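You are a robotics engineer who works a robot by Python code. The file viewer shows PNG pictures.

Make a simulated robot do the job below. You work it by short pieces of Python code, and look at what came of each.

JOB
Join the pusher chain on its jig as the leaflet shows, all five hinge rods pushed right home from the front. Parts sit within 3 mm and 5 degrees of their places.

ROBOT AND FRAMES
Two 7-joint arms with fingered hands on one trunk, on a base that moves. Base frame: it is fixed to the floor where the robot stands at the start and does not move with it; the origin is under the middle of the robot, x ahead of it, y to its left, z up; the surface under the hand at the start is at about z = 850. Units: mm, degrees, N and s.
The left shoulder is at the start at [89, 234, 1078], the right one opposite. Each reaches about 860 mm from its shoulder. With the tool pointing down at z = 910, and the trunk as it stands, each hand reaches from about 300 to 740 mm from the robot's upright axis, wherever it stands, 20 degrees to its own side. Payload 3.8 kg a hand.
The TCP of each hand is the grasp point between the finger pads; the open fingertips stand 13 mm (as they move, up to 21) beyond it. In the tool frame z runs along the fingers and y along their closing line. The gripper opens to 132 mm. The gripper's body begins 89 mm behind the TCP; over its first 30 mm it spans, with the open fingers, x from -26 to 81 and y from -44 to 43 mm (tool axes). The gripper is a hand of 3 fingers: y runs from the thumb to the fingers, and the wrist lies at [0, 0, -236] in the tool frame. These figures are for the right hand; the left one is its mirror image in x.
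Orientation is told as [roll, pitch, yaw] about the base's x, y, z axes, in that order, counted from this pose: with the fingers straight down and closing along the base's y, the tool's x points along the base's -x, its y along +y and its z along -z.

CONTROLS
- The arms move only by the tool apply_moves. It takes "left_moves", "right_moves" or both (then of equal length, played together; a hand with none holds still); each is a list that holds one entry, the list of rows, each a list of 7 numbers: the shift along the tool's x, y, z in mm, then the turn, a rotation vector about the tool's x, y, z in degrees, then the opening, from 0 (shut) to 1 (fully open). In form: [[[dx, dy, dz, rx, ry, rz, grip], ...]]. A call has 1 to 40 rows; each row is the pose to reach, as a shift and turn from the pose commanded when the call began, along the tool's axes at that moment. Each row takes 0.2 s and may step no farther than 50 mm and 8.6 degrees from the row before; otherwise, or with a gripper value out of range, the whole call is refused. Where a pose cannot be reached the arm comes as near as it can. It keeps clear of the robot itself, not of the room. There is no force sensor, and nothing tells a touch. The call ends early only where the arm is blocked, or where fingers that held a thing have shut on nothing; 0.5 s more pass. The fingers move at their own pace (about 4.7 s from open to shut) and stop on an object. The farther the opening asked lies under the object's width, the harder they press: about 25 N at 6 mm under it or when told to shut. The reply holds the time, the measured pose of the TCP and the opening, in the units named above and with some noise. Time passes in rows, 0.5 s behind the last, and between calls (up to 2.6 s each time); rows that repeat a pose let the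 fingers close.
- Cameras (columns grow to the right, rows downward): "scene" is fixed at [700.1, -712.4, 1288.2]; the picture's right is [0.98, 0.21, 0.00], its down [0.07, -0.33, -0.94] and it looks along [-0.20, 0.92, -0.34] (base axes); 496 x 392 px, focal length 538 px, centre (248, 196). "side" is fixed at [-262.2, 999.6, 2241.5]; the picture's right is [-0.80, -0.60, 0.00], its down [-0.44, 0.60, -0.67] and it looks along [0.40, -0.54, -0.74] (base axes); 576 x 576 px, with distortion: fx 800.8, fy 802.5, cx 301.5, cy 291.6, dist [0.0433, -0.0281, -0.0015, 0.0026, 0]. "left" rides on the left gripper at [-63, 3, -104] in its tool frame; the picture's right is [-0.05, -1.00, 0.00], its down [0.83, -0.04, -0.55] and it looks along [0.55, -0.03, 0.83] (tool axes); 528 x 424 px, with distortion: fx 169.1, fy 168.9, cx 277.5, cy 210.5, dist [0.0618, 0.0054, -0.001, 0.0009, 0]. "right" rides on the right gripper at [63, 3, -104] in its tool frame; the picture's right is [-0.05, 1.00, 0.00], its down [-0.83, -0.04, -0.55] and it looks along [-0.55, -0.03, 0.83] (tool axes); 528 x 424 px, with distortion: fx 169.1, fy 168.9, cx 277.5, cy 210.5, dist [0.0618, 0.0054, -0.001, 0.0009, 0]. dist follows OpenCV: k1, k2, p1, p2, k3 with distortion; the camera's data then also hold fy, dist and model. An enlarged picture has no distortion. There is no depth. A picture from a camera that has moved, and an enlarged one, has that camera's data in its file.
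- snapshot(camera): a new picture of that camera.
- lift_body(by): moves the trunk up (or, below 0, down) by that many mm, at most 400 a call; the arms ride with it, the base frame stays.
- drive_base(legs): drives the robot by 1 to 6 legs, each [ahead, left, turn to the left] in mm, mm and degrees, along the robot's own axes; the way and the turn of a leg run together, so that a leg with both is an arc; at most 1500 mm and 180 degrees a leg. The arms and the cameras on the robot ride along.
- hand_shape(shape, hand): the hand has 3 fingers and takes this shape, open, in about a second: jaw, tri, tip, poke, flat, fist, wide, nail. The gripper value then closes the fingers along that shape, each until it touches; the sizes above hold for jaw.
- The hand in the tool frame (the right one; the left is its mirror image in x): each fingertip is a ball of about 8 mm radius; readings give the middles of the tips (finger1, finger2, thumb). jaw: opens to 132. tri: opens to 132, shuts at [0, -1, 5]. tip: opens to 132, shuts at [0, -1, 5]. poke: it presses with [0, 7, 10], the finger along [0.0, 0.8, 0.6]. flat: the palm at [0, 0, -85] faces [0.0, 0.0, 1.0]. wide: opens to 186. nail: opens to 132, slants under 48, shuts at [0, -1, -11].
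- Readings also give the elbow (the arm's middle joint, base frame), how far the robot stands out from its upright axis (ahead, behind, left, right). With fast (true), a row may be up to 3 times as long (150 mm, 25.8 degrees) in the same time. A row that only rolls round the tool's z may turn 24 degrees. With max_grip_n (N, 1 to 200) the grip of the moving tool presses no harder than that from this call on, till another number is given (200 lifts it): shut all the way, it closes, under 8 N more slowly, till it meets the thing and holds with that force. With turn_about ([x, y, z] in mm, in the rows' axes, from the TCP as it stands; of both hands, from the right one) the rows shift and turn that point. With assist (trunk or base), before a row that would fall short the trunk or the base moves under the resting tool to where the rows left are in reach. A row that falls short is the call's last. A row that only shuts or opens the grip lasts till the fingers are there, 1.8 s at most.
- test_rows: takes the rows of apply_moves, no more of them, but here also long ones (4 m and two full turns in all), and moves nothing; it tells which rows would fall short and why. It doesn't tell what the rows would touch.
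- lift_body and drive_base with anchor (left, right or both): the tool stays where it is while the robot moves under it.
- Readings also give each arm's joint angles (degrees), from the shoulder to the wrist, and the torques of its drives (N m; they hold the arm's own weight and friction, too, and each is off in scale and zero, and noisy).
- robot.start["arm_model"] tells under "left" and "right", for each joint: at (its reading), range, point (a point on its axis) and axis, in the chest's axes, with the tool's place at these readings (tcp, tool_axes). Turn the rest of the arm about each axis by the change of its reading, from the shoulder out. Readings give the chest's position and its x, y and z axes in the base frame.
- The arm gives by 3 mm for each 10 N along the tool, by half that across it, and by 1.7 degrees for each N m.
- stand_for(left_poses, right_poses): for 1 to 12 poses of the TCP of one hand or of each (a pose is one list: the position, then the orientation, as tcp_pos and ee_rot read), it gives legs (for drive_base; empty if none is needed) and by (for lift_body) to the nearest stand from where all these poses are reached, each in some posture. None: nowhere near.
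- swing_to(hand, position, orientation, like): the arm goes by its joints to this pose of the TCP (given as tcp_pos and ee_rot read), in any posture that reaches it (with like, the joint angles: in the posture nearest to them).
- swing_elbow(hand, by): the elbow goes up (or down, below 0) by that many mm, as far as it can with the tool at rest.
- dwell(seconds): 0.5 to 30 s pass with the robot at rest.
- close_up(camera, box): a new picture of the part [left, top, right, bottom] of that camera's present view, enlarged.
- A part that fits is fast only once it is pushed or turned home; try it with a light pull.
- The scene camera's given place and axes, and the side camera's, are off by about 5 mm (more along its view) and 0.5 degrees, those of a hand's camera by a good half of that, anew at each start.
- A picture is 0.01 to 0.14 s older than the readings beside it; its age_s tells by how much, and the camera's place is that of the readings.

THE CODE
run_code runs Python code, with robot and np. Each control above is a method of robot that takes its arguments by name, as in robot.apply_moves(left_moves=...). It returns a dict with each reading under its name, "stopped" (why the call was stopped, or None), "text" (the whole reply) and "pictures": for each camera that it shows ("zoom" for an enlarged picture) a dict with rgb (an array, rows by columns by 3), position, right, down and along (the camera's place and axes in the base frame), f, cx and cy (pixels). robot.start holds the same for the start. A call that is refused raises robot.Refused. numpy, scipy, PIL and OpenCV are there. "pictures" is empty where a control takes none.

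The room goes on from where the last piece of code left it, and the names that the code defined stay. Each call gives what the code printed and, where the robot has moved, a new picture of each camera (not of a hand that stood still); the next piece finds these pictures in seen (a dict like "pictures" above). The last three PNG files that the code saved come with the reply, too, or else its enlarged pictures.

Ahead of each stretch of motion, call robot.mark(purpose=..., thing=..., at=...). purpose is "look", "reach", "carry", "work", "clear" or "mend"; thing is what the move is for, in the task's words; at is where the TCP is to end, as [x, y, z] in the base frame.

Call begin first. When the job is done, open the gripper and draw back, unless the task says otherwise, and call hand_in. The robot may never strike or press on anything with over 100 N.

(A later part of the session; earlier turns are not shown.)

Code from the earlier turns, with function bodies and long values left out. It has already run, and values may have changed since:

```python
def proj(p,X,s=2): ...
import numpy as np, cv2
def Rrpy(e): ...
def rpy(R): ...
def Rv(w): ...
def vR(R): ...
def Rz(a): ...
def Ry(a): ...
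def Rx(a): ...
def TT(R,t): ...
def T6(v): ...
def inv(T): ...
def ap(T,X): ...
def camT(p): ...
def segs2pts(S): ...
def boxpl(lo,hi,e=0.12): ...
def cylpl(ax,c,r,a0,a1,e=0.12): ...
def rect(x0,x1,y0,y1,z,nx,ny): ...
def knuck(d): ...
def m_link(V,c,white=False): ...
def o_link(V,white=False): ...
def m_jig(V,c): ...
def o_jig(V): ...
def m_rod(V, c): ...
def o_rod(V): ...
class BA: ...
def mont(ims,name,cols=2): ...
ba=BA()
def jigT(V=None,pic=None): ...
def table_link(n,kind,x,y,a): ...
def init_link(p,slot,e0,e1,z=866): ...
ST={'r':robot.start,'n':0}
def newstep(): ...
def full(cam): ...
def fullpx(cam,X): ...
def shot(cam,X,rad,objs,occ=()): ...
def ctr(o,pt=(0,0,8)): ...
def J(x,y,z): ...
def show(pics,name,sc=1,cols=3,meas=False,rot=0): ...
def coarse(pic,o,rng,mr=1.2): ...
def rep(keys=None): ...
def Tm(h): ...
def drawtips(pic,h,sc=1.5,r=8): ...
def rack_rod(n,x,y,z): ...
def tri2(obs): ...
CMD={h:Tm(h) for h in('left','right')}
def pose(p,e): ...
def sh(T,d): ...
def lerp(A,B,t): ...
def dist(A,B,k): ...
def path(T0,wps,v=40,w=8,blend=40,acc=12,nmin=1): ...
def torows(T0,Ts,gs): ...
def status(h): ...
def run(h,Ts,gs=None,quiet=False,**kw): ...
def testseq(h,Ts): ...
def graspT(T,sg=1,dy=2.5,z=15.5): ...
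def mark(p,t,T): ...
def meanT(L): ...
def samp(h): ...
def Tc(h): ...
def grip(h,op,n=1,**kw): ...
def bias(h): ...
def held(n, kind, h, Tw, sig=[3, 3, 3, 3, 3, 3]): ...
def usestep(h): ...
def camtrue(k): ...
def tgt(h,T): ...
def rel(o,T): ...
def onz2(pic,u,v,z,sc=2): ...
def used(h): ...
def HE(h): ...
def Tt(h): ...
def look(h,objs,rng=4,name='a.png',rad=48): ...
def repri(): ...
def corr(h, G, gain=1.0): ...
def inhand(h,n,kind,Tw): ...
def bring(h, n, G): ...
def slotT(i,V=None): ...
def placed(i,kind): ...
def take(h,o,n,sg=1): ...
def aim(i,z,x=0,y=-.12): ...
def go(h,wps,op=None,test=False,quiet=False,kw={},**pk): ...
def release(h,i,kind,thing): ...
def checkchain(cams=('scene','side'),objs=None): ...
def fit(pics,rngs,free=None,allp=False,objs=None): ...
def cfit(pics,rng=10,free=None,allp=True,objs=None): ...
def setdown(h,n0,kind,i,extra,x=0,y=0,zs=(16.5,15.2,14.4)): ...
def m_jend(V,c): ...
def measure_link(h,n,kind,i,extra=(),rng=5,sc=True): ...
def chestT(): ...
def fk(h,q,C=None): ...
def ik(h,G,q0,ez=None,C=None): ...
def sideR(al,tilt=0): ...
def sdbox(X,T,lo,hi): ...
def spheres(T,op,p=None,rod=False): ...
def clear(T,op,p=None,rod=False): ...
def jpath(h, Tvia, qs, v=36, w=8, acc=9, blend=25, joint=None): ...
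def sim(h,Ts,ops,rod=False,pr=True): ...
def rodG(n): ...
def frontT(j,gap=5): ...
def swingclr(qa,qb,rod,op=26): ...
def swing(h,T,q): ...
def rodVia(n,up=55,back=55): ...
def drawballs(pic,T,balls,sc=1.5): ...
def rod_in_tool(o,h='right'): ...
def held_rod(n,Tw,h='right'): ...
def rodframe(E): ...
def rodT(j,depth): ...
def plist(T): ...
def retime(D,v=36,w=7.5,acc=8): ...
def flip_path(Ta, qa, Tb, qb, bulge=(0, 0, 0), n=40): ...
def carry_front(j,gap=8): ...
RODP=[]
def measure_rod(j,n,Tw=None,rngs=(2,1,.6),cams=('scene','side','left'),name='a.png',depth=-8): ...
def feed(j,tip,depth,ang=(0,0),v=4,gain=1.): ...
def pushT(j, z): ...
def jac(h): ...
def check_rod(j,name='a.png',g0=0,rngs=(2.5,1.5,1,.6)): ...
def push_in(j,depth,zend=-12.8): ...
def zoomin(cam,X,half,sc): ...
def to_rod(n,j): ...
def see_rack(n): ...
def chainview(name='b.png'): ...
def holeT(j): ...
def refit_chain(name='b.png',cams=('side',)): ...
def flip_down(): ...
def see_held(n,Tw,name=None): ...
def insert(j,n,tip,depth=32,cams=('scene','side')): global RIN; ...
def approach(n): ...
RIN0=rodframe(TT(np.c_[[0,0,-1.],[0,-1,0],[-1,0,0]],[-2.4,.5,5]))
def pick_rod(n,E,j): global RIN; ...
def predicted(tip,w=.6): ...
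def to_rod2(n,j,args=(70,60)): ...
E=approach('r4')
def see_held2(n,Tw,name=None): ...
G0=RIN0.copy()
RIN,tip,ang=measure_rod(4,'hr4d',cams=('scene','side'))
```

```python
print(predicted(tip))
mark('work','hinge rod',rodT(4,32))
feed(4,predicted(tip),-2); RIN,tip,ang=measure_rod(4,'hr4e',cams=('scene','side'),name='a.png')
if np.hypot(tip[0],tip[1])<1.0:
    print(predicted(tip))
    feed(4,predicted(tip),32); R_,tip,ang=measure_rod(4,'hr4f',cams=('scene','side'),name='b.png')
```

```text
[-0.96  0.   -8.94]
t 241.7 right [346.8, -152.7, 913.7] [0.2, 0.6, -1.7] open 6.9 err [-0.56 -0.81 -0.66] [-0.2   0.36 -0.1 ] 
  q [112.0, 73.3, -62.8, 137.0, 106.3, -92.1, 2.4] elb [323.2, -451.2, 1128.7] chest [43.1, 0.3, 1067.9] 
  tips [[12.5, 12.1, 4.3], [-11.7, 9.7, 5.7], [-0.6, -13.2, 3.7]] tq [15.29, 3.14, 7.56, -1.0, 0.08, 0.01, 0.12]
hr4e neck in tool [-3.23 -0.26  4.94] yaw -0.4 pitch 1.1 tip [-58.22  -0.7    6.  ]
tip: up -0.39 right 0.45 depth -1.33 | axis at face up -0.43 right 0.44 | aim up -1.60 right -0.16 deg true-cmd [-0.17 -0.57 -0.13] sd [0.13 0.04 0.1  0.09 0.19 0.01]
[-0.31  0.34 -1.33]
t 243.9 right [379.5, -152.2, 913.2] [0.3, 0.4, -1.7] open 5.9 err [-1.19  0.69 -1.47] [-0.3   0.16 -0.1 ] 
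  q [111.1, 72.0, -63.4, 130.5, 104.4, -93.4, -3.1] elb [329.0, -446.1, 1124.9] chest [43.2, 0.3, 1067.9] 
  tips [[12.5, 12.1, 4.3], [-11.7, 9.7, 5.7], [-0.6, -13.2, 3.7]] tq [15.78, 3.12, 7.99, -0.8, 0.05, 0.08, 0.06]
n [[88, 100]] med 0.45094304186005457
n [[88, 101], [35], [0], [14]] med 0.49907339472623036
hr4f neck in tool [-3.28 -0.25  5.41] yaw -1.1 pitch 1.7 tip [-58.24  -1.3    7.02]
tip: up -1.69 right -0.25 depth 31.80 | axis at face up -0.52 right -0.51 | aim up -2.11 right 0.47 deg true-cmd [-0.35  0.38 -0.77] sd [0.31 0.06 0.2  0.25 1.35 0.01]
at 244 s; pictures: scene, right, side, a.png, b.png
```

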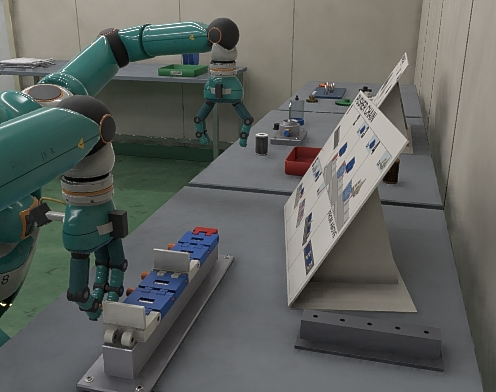

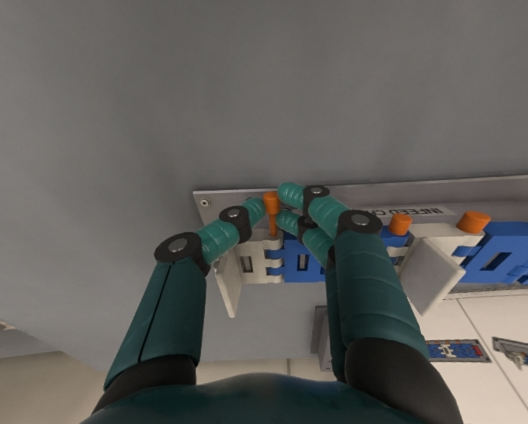

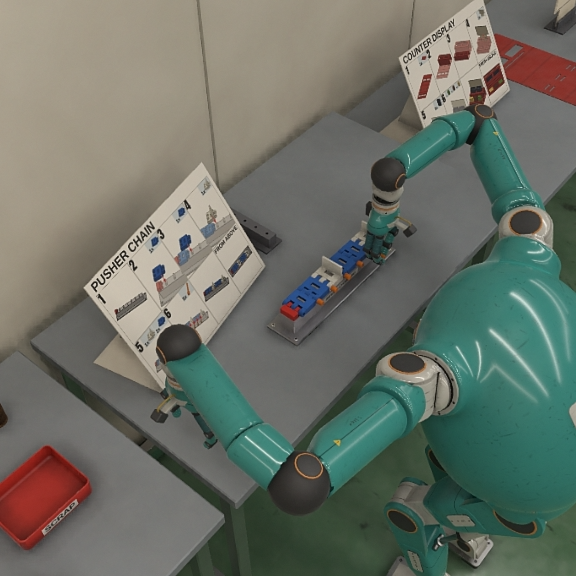

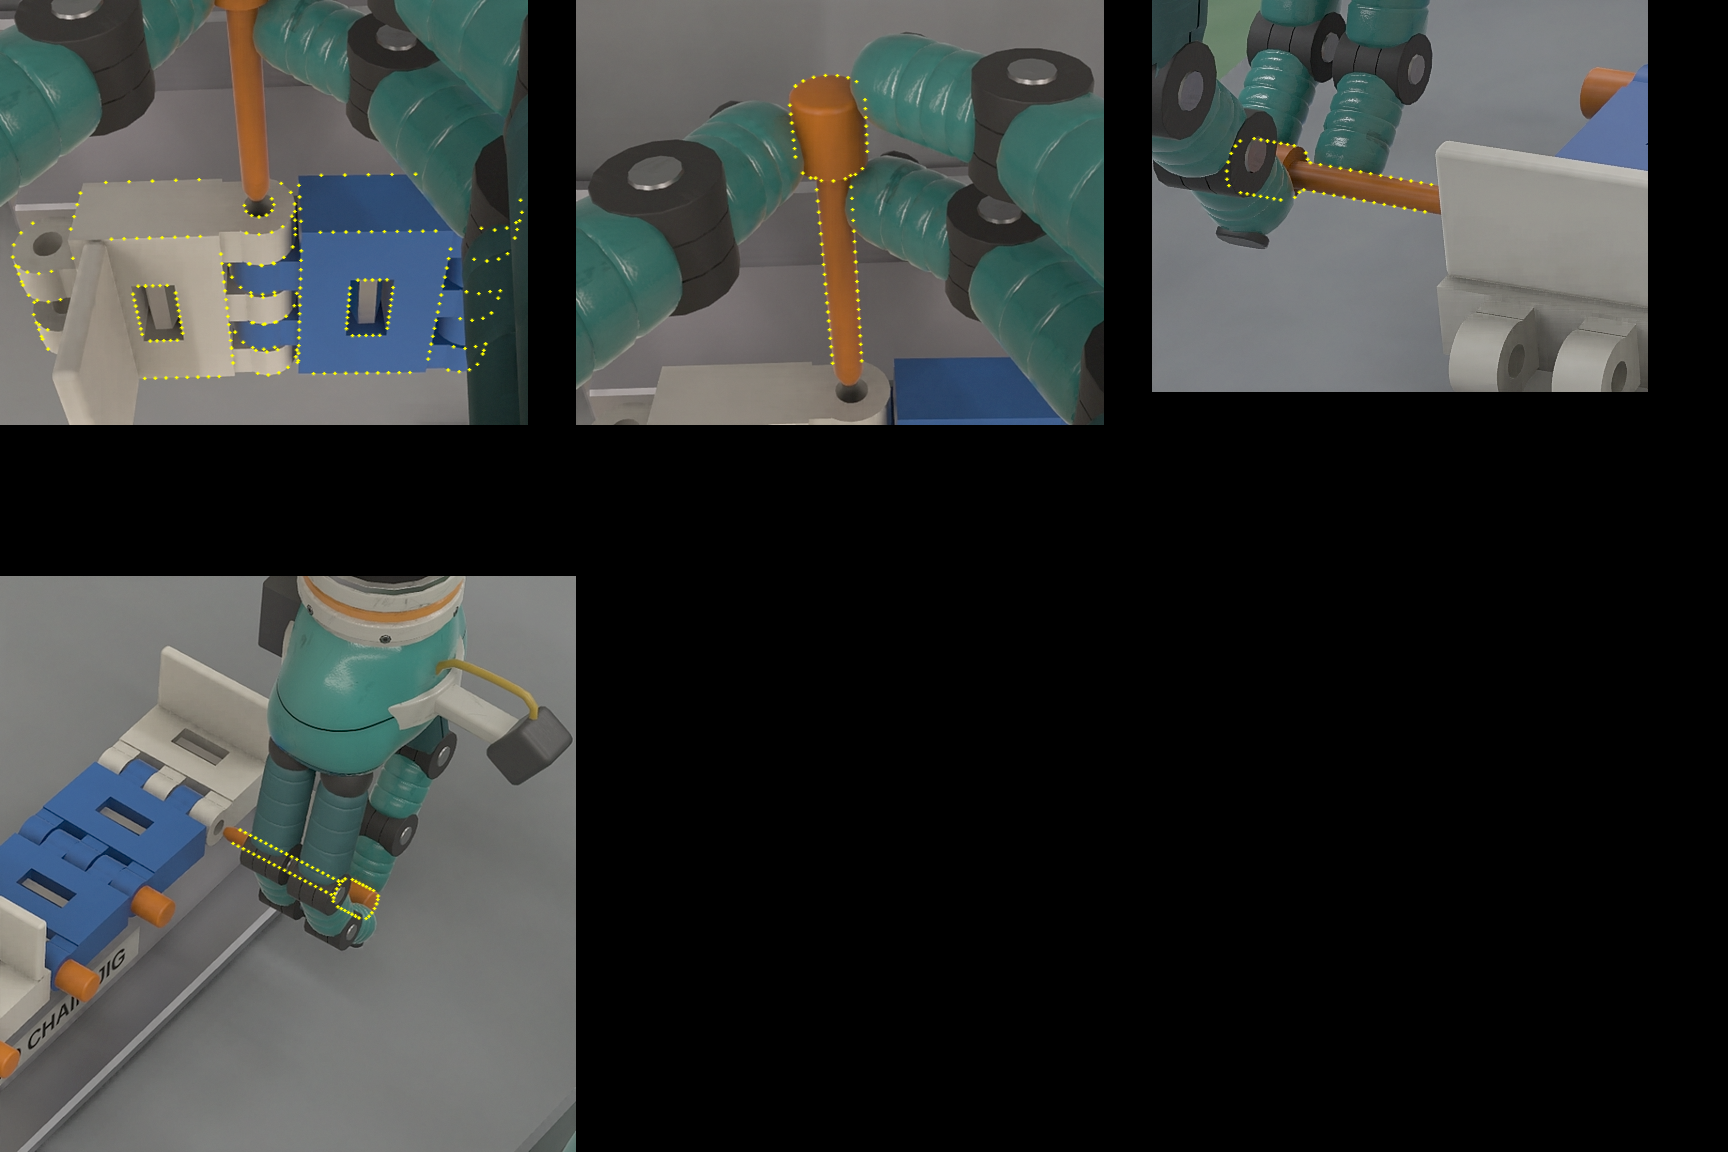

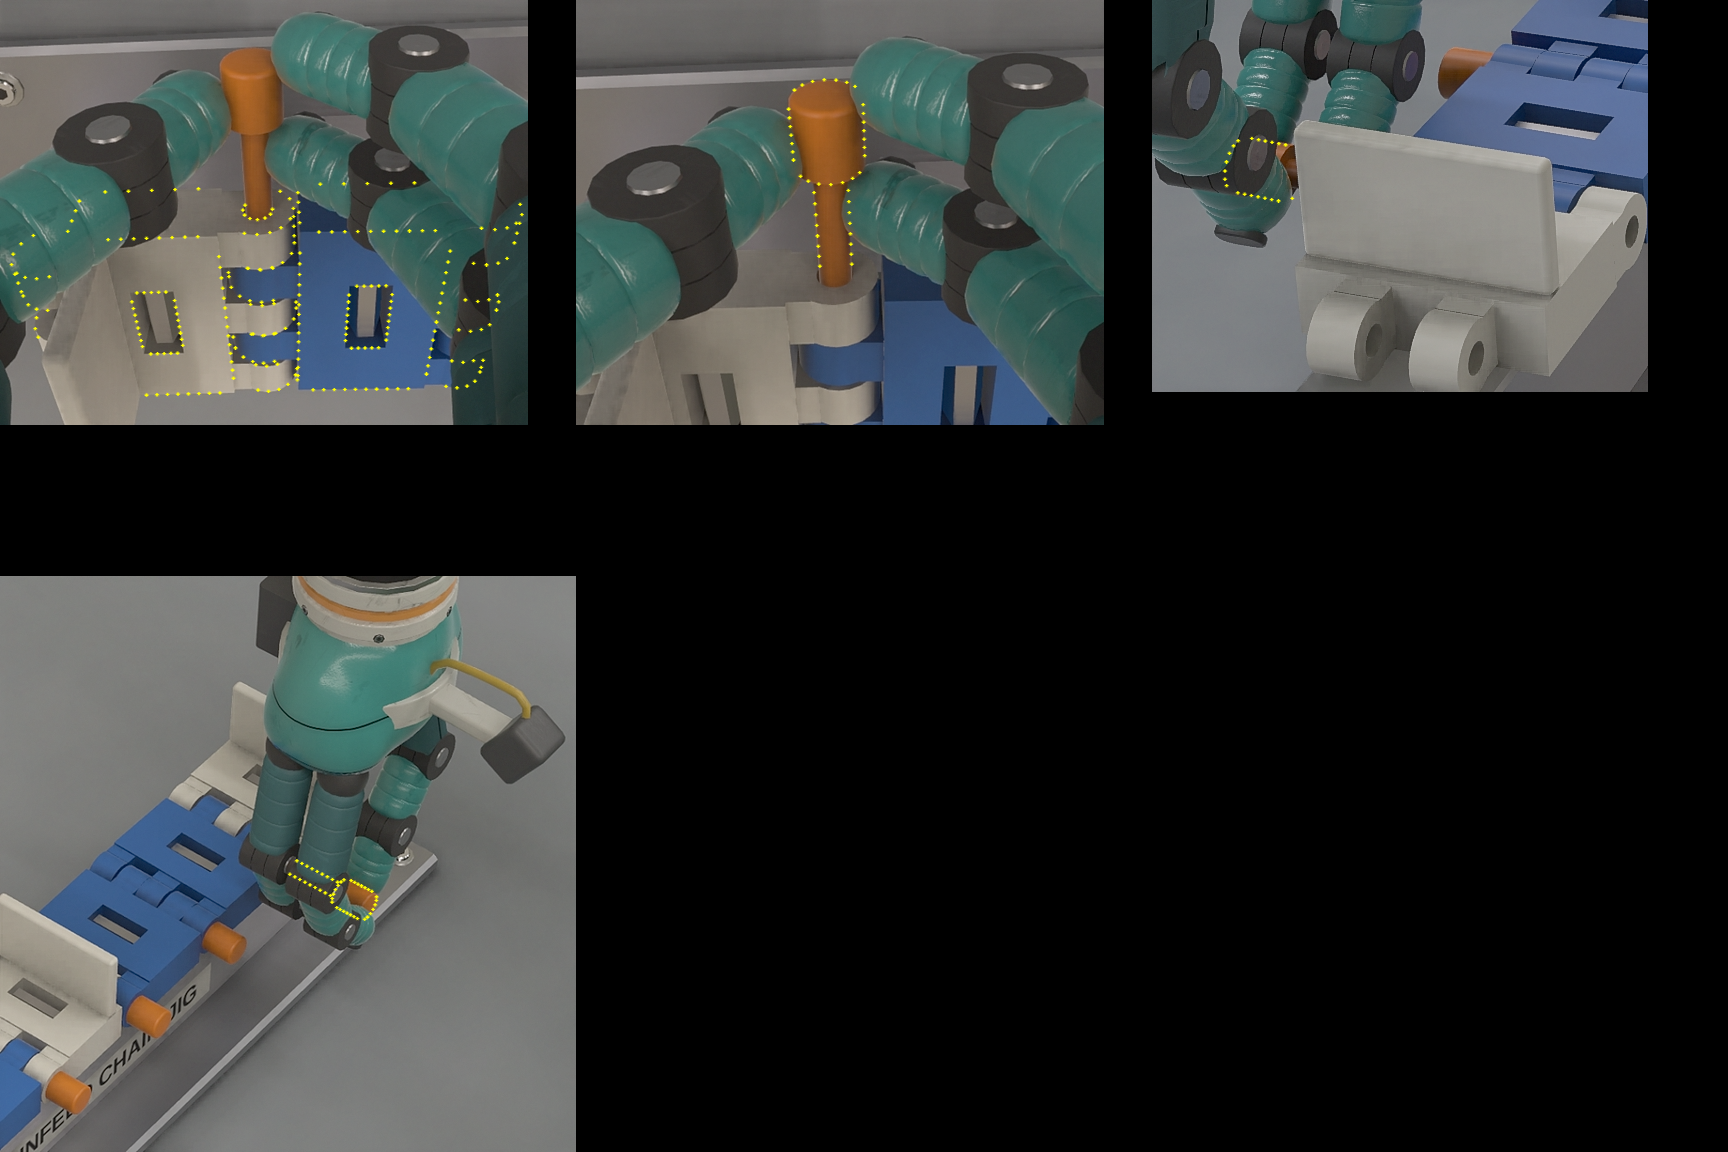

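```python
assert tip[2]>=29
push_in(4,tip[2],-10.0); gap=check_rod(4,g0=-.3,rngs=(1.2,.8,.6))
```

```text
t 248.6 right [377.8, -174.2, 911.6] [0.3, 0.4, -1.6] open 23.9 err [ 0.09  0.78 -0.45] [-0.3   0.16 -0.2 ] 
  q [108.5, 76.6, -61.7, 132.4, 104.6, -93.2, -6.2] elb [310.9, -466.3, 1123.4] chest [43.0, 0.4, 1067.9] 
  tips [[11.9, 20.6, 5.9], [-10.9, 20.9, 5.8], [-0.1, -22.6, 3.7]] tq [14.51, 4.92, 7.82, -0.98, -0.62, -0.03, 0.06]
n [[68, 127]] med 1.4265389327411562
gap under head 0.84 [-0.08  0.39 -0.84 -0.21 -0.03 -0.  ] [array([ 0.32, -0.12,  0.13,  0.05,  0.06, -0.3 ]), array([ 0.24, -0.12,  0.2 ,  0.03,  0.01, -1.39])]
finger at [ -0.26   0.51 -12.01] cmd [  0.32   0.39 -10.64]
at 249 s; pictures: scene, right, side, a.png
```

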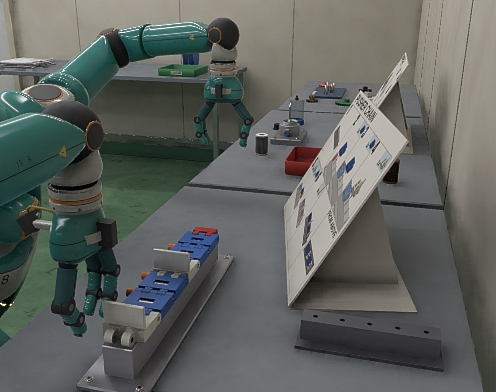

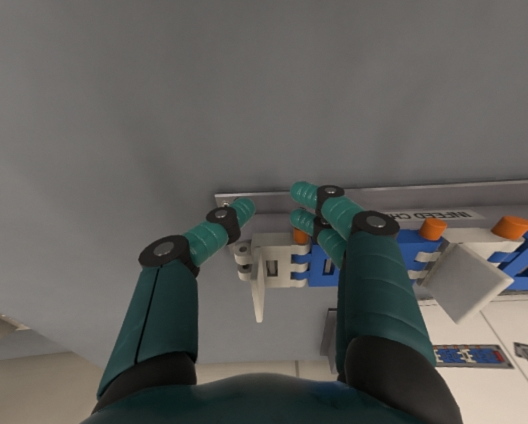

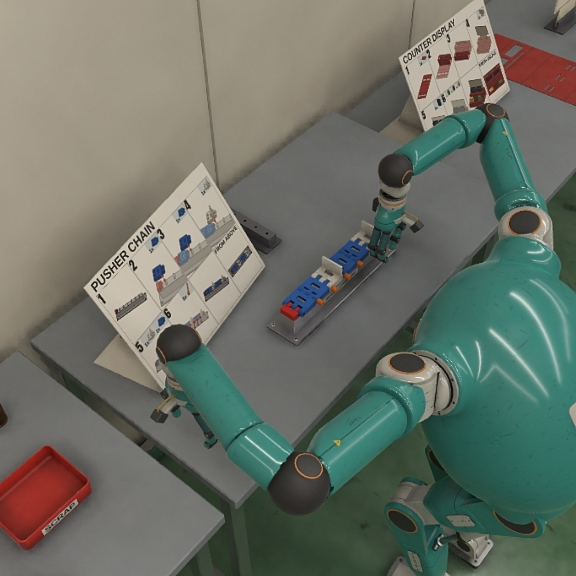

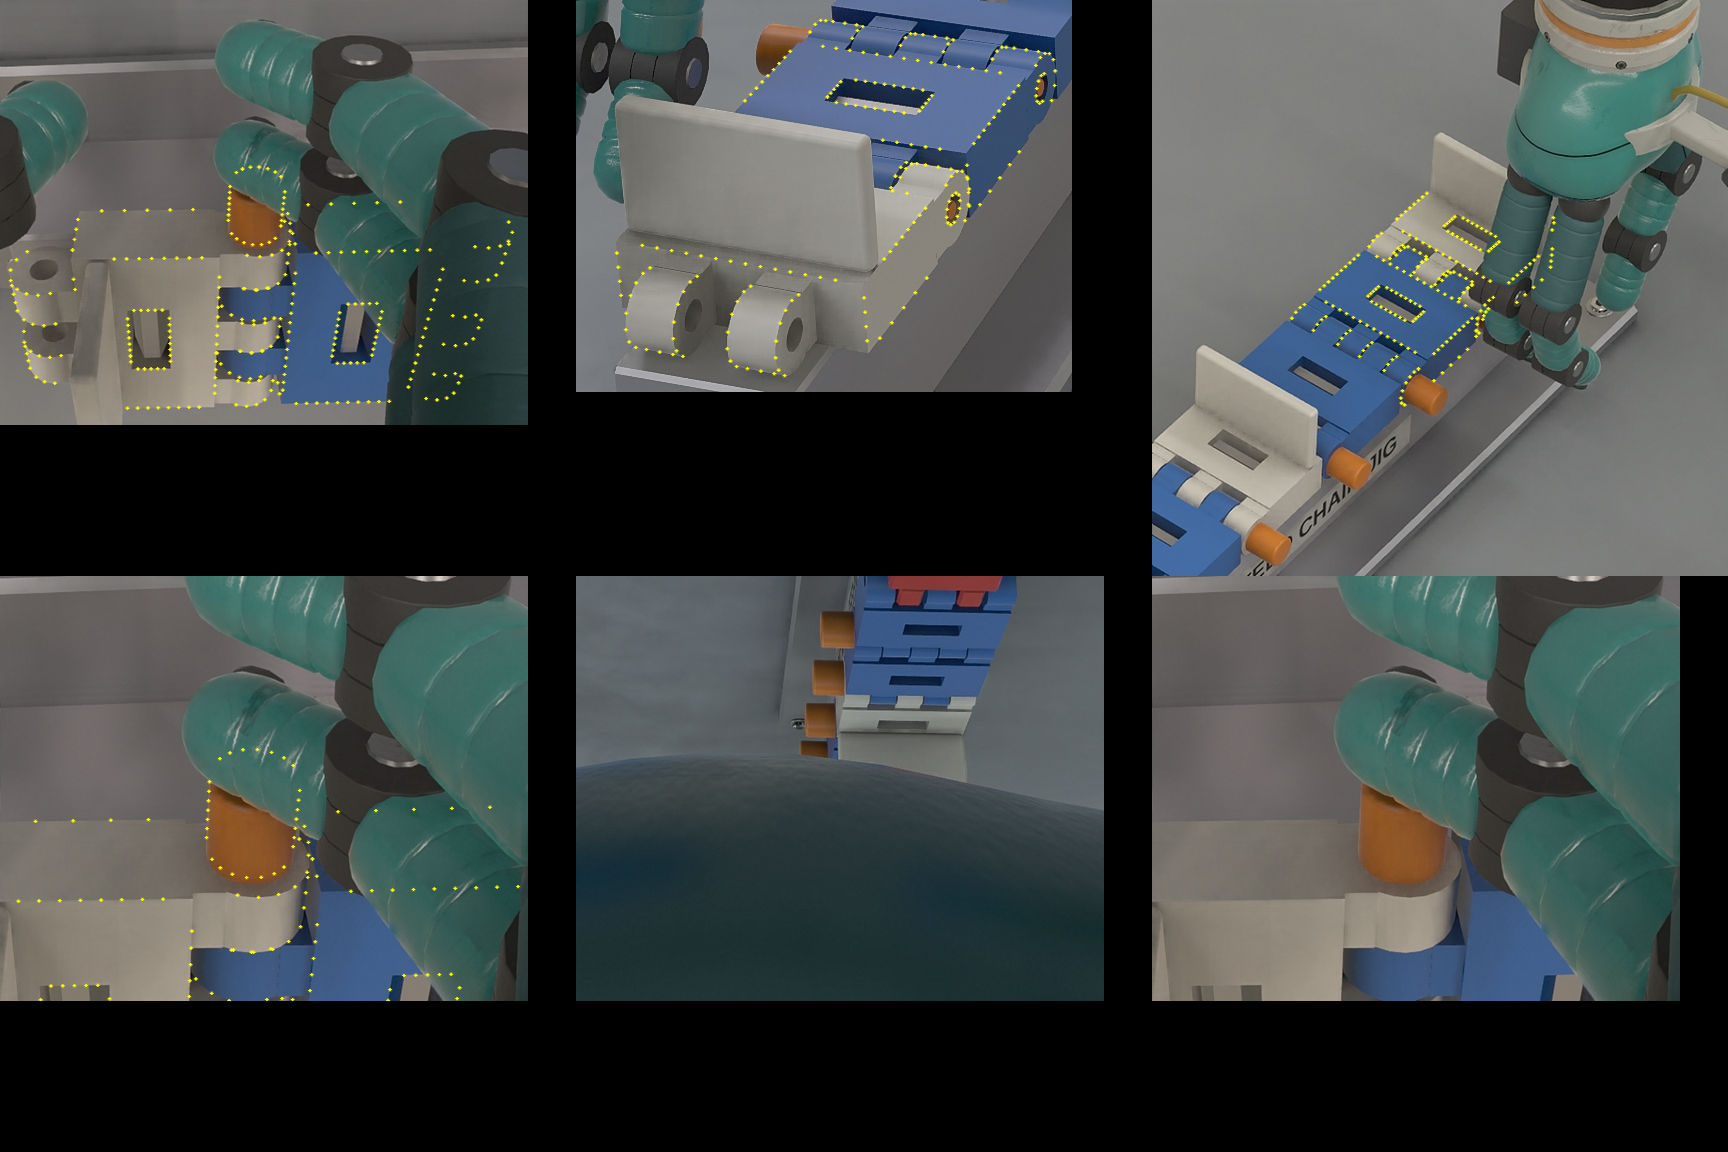

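```python
gap=check_rod(4,g0=-.6,rngs=(.8,.6,.4))
from PIL import Image
ims=[]
for j in (2,3,4):
    p=shot('scene',ap(holeT(j),[0,0,54]),14,['P%d'%(j+1)])
    print(p.keys())
    ims.append(p['rgb'])
Image.fromarray(np.hstack(ims).astype(np.uint8)).save('c.png')
```

```text
gap under head -1.20 [-0.18  0.29  1.2  -0.04  0.02  0.  ] [array([ 0.32, -0.11,  0.13,  0.04,  0.06, -0.32]), array([ 0.25, -0.11,  0.2 ,  0.03, -0.  , -1.38])]
finger at [ -0.23   0.5  -12.02] cmd [  0.33   0.39 -10.64]
dict_keys(['id', 'rgb', 'mask', 'cam', 'T', 'f', 'cx', 'cy', 'objs', 'step', 'steps', 'occ'])
dict_keys(['id', 'rgb', 'mask', 'cam', 'T', 'f', 'cx', 'cy', 'objs', 'step', 'steps', 'occ'])
dict_keys(['id', 'rgb', 'mask', 'cam', 'T', 'f', 'cx', 'cy', 'objs', 'step', 'steps', 'occ'])
at 249 s; pictures: a.png, c.png
```

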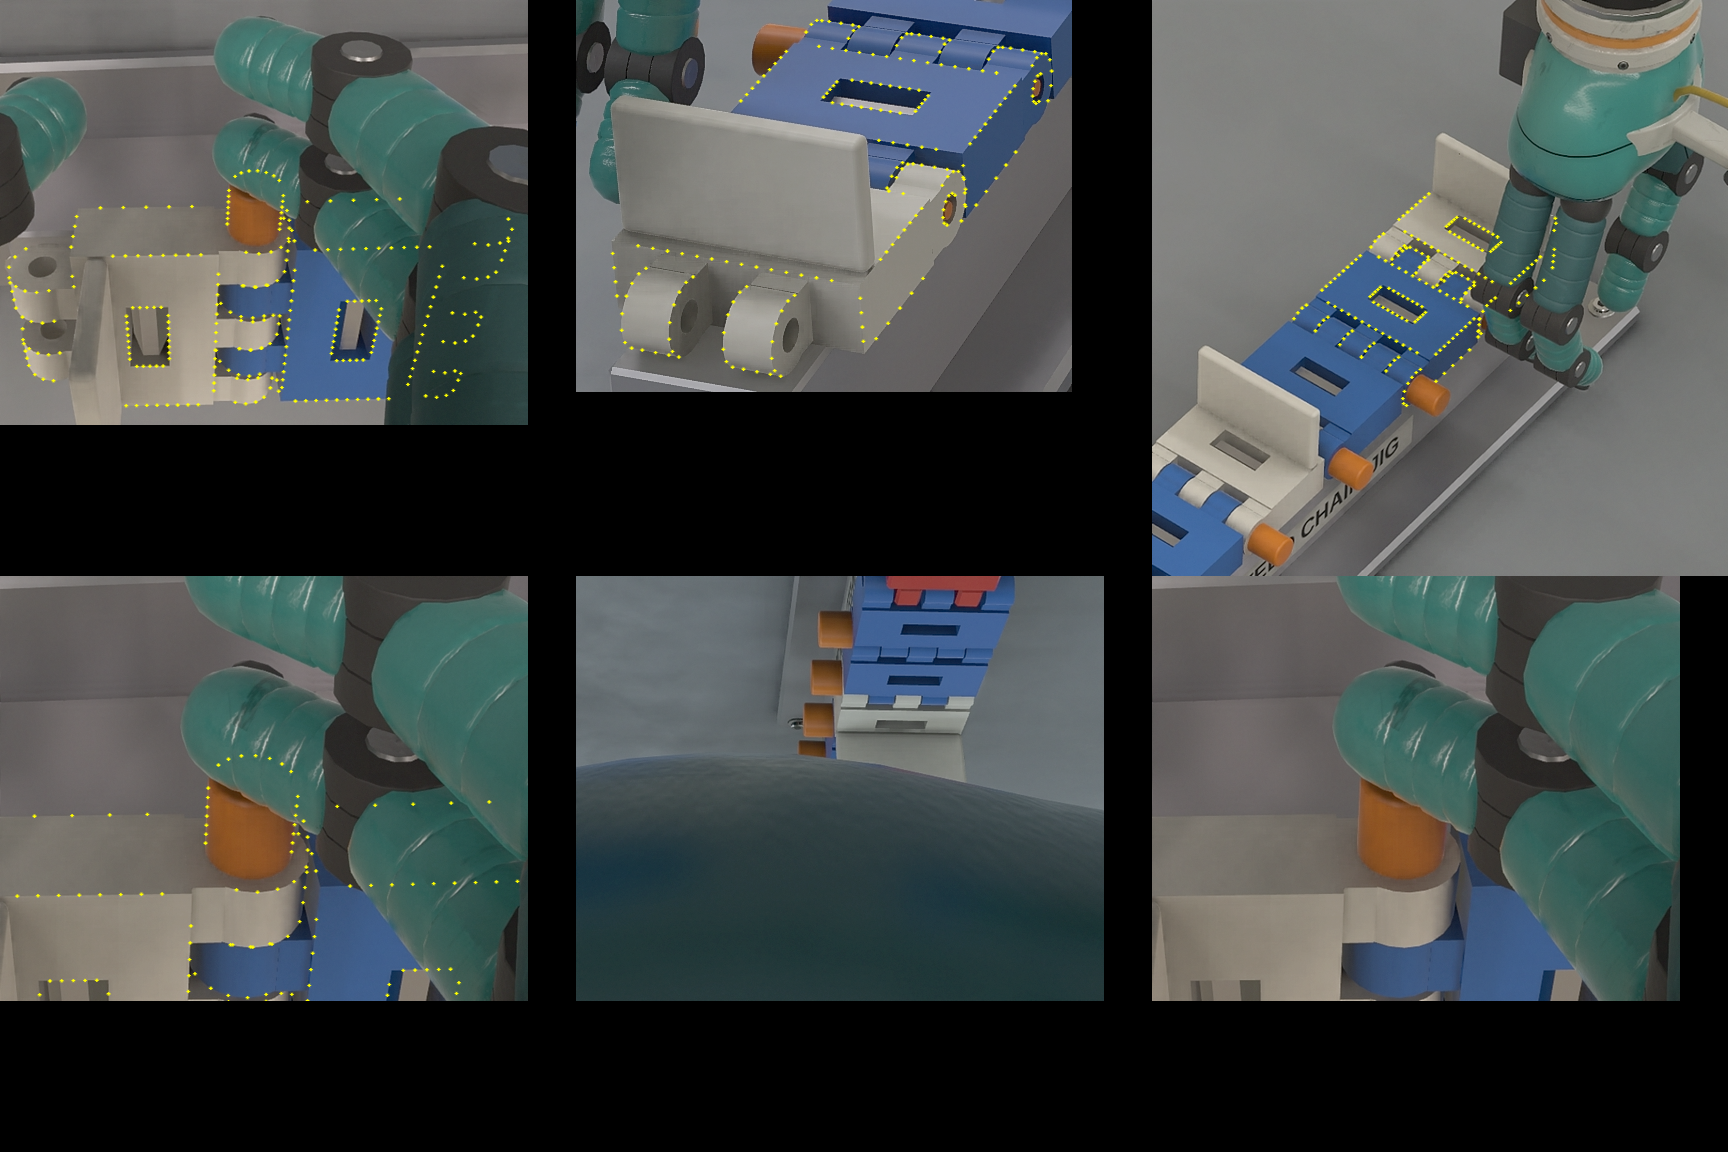

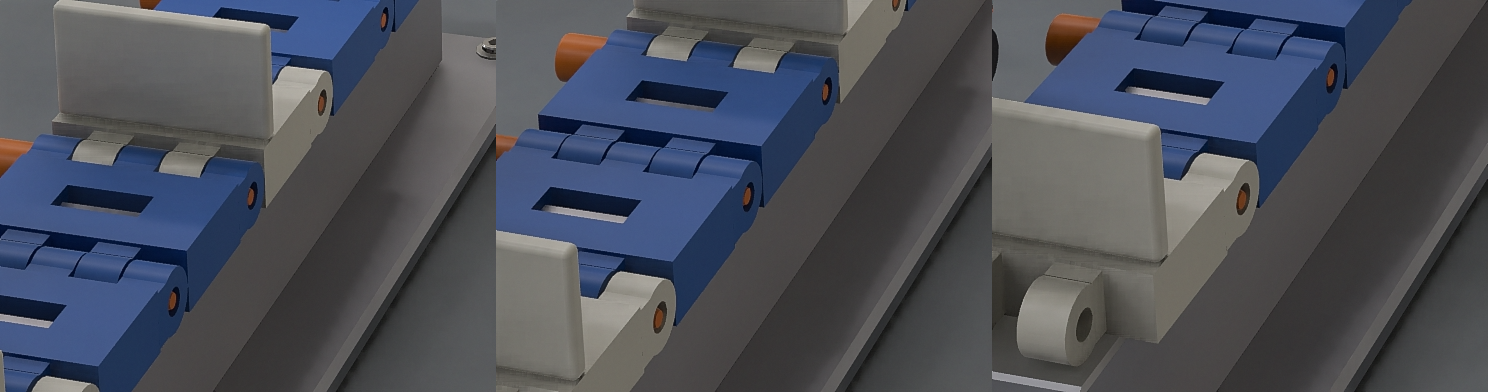

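```python
RODP.append('R4'); ba.V['R4'][:]=[0,0,.4,0,0,0]
ax=holeT(4)[:3,2];T0=CMD['right'].copy()
Tend=sh(T0,[-14,-115,115])
Ts=path(T0,[sh(T0,-ax*14),sh(T0,-ax*16+[0,-15,70]),Tend],v=26,acc=6,blend=25)
ops=[min(1,(26+max(0,i-1)*5.5)/132) for i in range(len(Ts))]
print(len(Ts),ops[-1]*132)
for T,o in zip(Ts,ops): print(T[:3,3],clear(T,o*132))
txt=robot.test_rows(right_moves=[torows(T0,Ts,ops)])['text'];print(txt);assert txt.startswith('every row')
mark('clear','hinge rod',Tend)
run('right',Ts,ops)
refit_chain(cams=('side','scene'))
```

```text
12 81.0
[ 374.41 -174.85  912.05] [ 47.05  -2.7  252.15 240.2 ]
[ 366.73 -175.13  914.81] [ 49.81   4.96 259.56 248.13]
[ 363.49 -177.91  928.38] [ 63.38   8.77 267.63 252.47]
[ 362.7  -182.03  947.76] [ 82.76  21.01 276.92 255.87]
[ 362.11 -188.64  970.6 ] [105.6   36.23 289.69 261.66]
[ 362.05 -204.48  988.08] [123.08  40.84 304.99 269.36]
[ 362.44 -225.96  998.42] [133.42  46.81 320.14 277.76]
[ 362.87 -247.75 1008.16] [143.16  57.17 335.99 287.73]
[ 363.23 -265.85 1016.26] [151.25  69.05 348.44 296.83]
[ 363.49 -278.92 1022.1 ] [157.1   78.4  357.12 302.91]
[ 363.65 -286.96 1025.7 ] [160.7   83.87 361.83 306.28]
[ 363.71 -289.98 1027.05] [162.04  85.04 362.47 306.7 ]
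every row is in reach
right fingertips at the last pose, as now bent (base frame): [[352.0, -269.0, 1021.0], [376.0, -270.0, 1021.0], [363.0, -312.0, 1023.0]]
t 251.3 right [363.9, -290.5, 1027.0] [0.3, 0.4, -1.7] open 80.3 err [ 0.19 -0.52 -0.05] [-0.3   0.16 -0.1 ] 
  q [112.7, 98.9, -50.9, 125.1, 121.1, -105.6, -28.1] elb [202.5, -522.9, 1169.4] chest [42.7, 0.6, 1066.7] 
  tips [[12.5, 47.7, 6.7], [-12.1, 47.5, 6.0], [0.2, -49.8, 4.3]] tq [10.68, 2.68, 7.22, -1.5, 0.02, 0.0, 0.11]
P0 [ 0.34 -0.21  0.19 -0.03 -0.02  0.02]
P1 [ 0.31 -0.42  0.19  0.01  0.01 -0.06]
P2 [ 0.32 -0.16  0.17  0.06 -0.   -0.08]
P3 [ 0.33  0.    0.19  0.04  0.01 -0.04]
P4 [ 0.3  -0.01  0.18  0.06  0.02 -0.09]
P5 [ 0.2  -0.05  0.2   0.02  0.01 -1.52]
R0 [-0.25 -0.15  0.57 -0.17  0.21 -0.  ]
R1 [-0.08 -0.1   0.53 -0.02 -0.04 -0.  ]
R2 [-0.24  0.1   0.4   0.16  0.24 -0.  ]
R3 [-0.28 -0.13  0.67 -0.15  0.16 -0.  ]
R4 [-0.06 -0.05  0.36  0.2  -0.01 -0.  ]
at 251 s; pictures: scene, right, side, b.png
```

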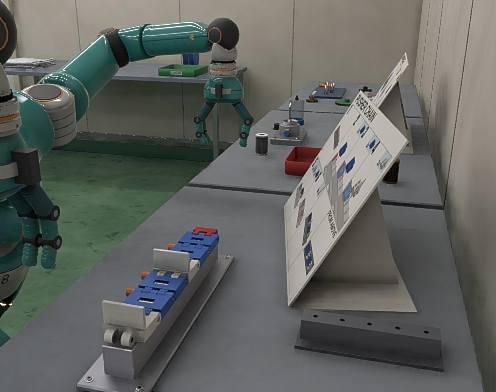

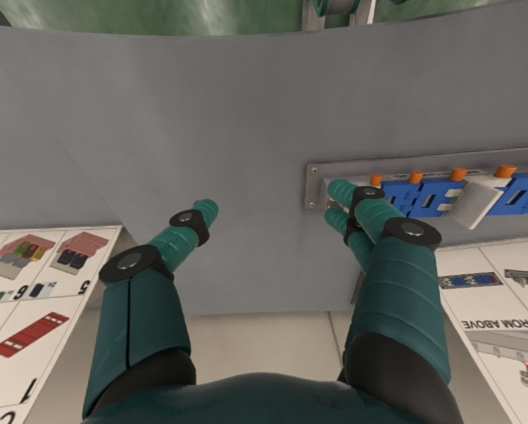

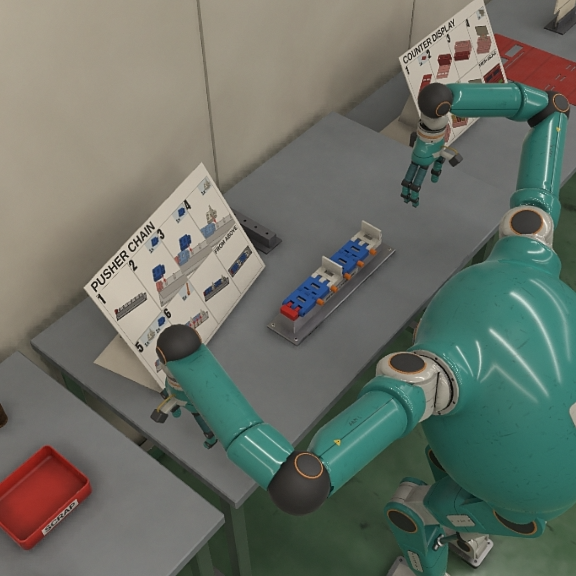

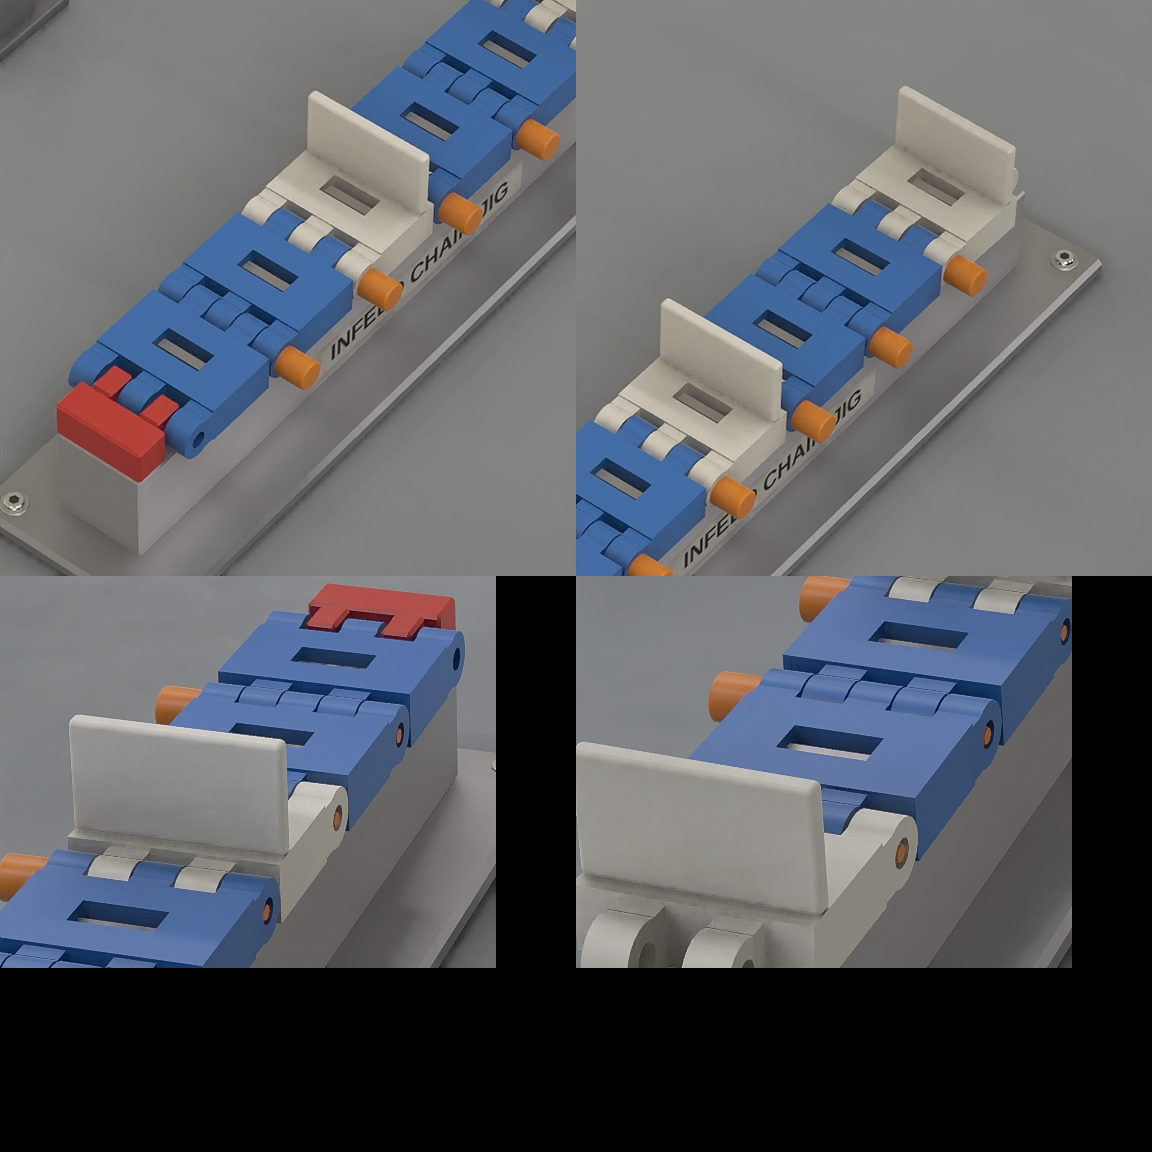

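```python
z=robot.close_up(camera='side',box=[175,205,275,305])['pictures']['zoom']['rgb']
z2=robot.close_up(camera='side',box=[75,155,285,365])['pictures']['zoom']['rgb']
z3=robot.close_up(camera='side',box=[260,205,400,345])['pictures']['zoom']['rgb']
Image.fromarray(np.hstack([z2,z,z3]).astype(np.uint8)).save('a.png')
s0=robot.start['pictures']
Image.fromarray(np.hstack([s0['side']['rgb'],robot.snapshot(camera='side')['pictures']['side']['rgb']]).astype(np.uint8)).save('b.png')
Image.fromarray(np.hstack([s0['scene']['rgb'],robot.snapshot(camera='scene')['pictures']['scene']['rgb']]).astype(np.uint8)).save('c.png')
```

```text
at 251 s; pictures: a.png, b.png, c.png
```

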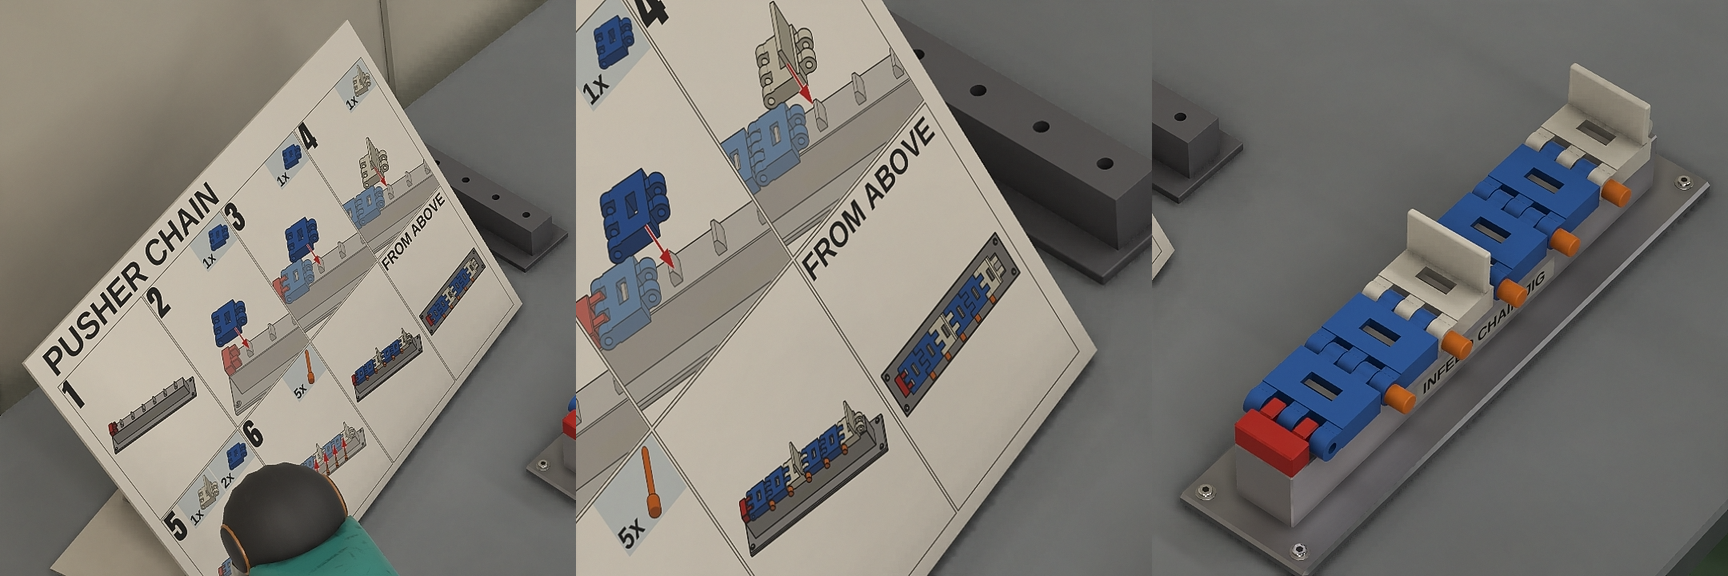

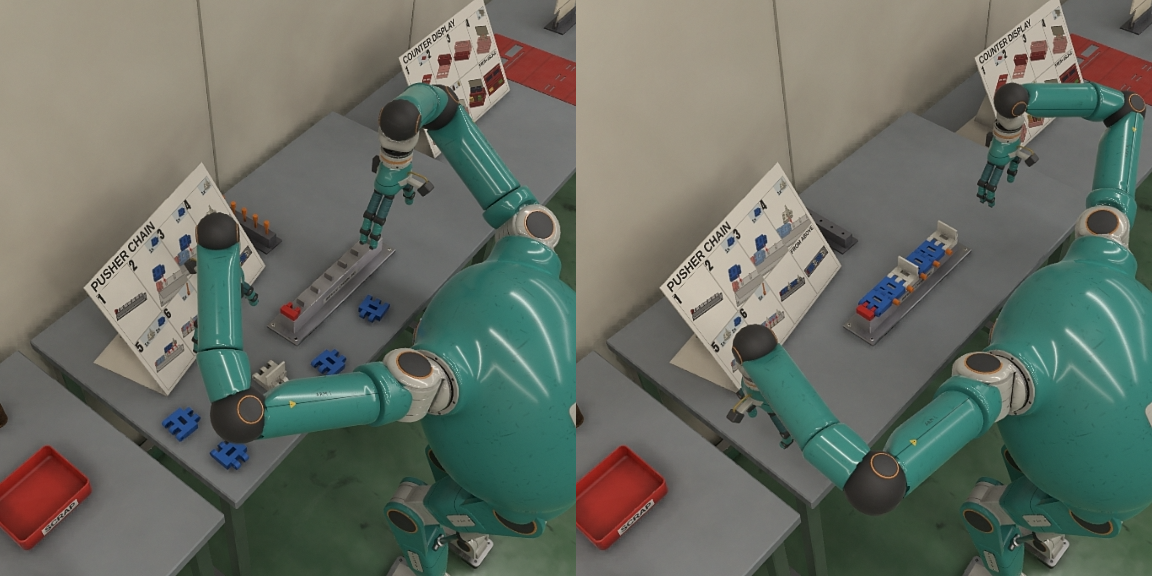

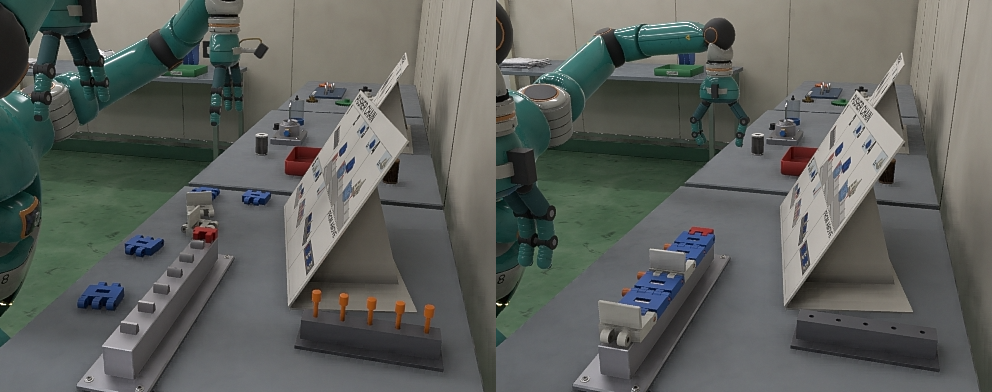

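Request:
hand_in()

```text
Handed in.
```

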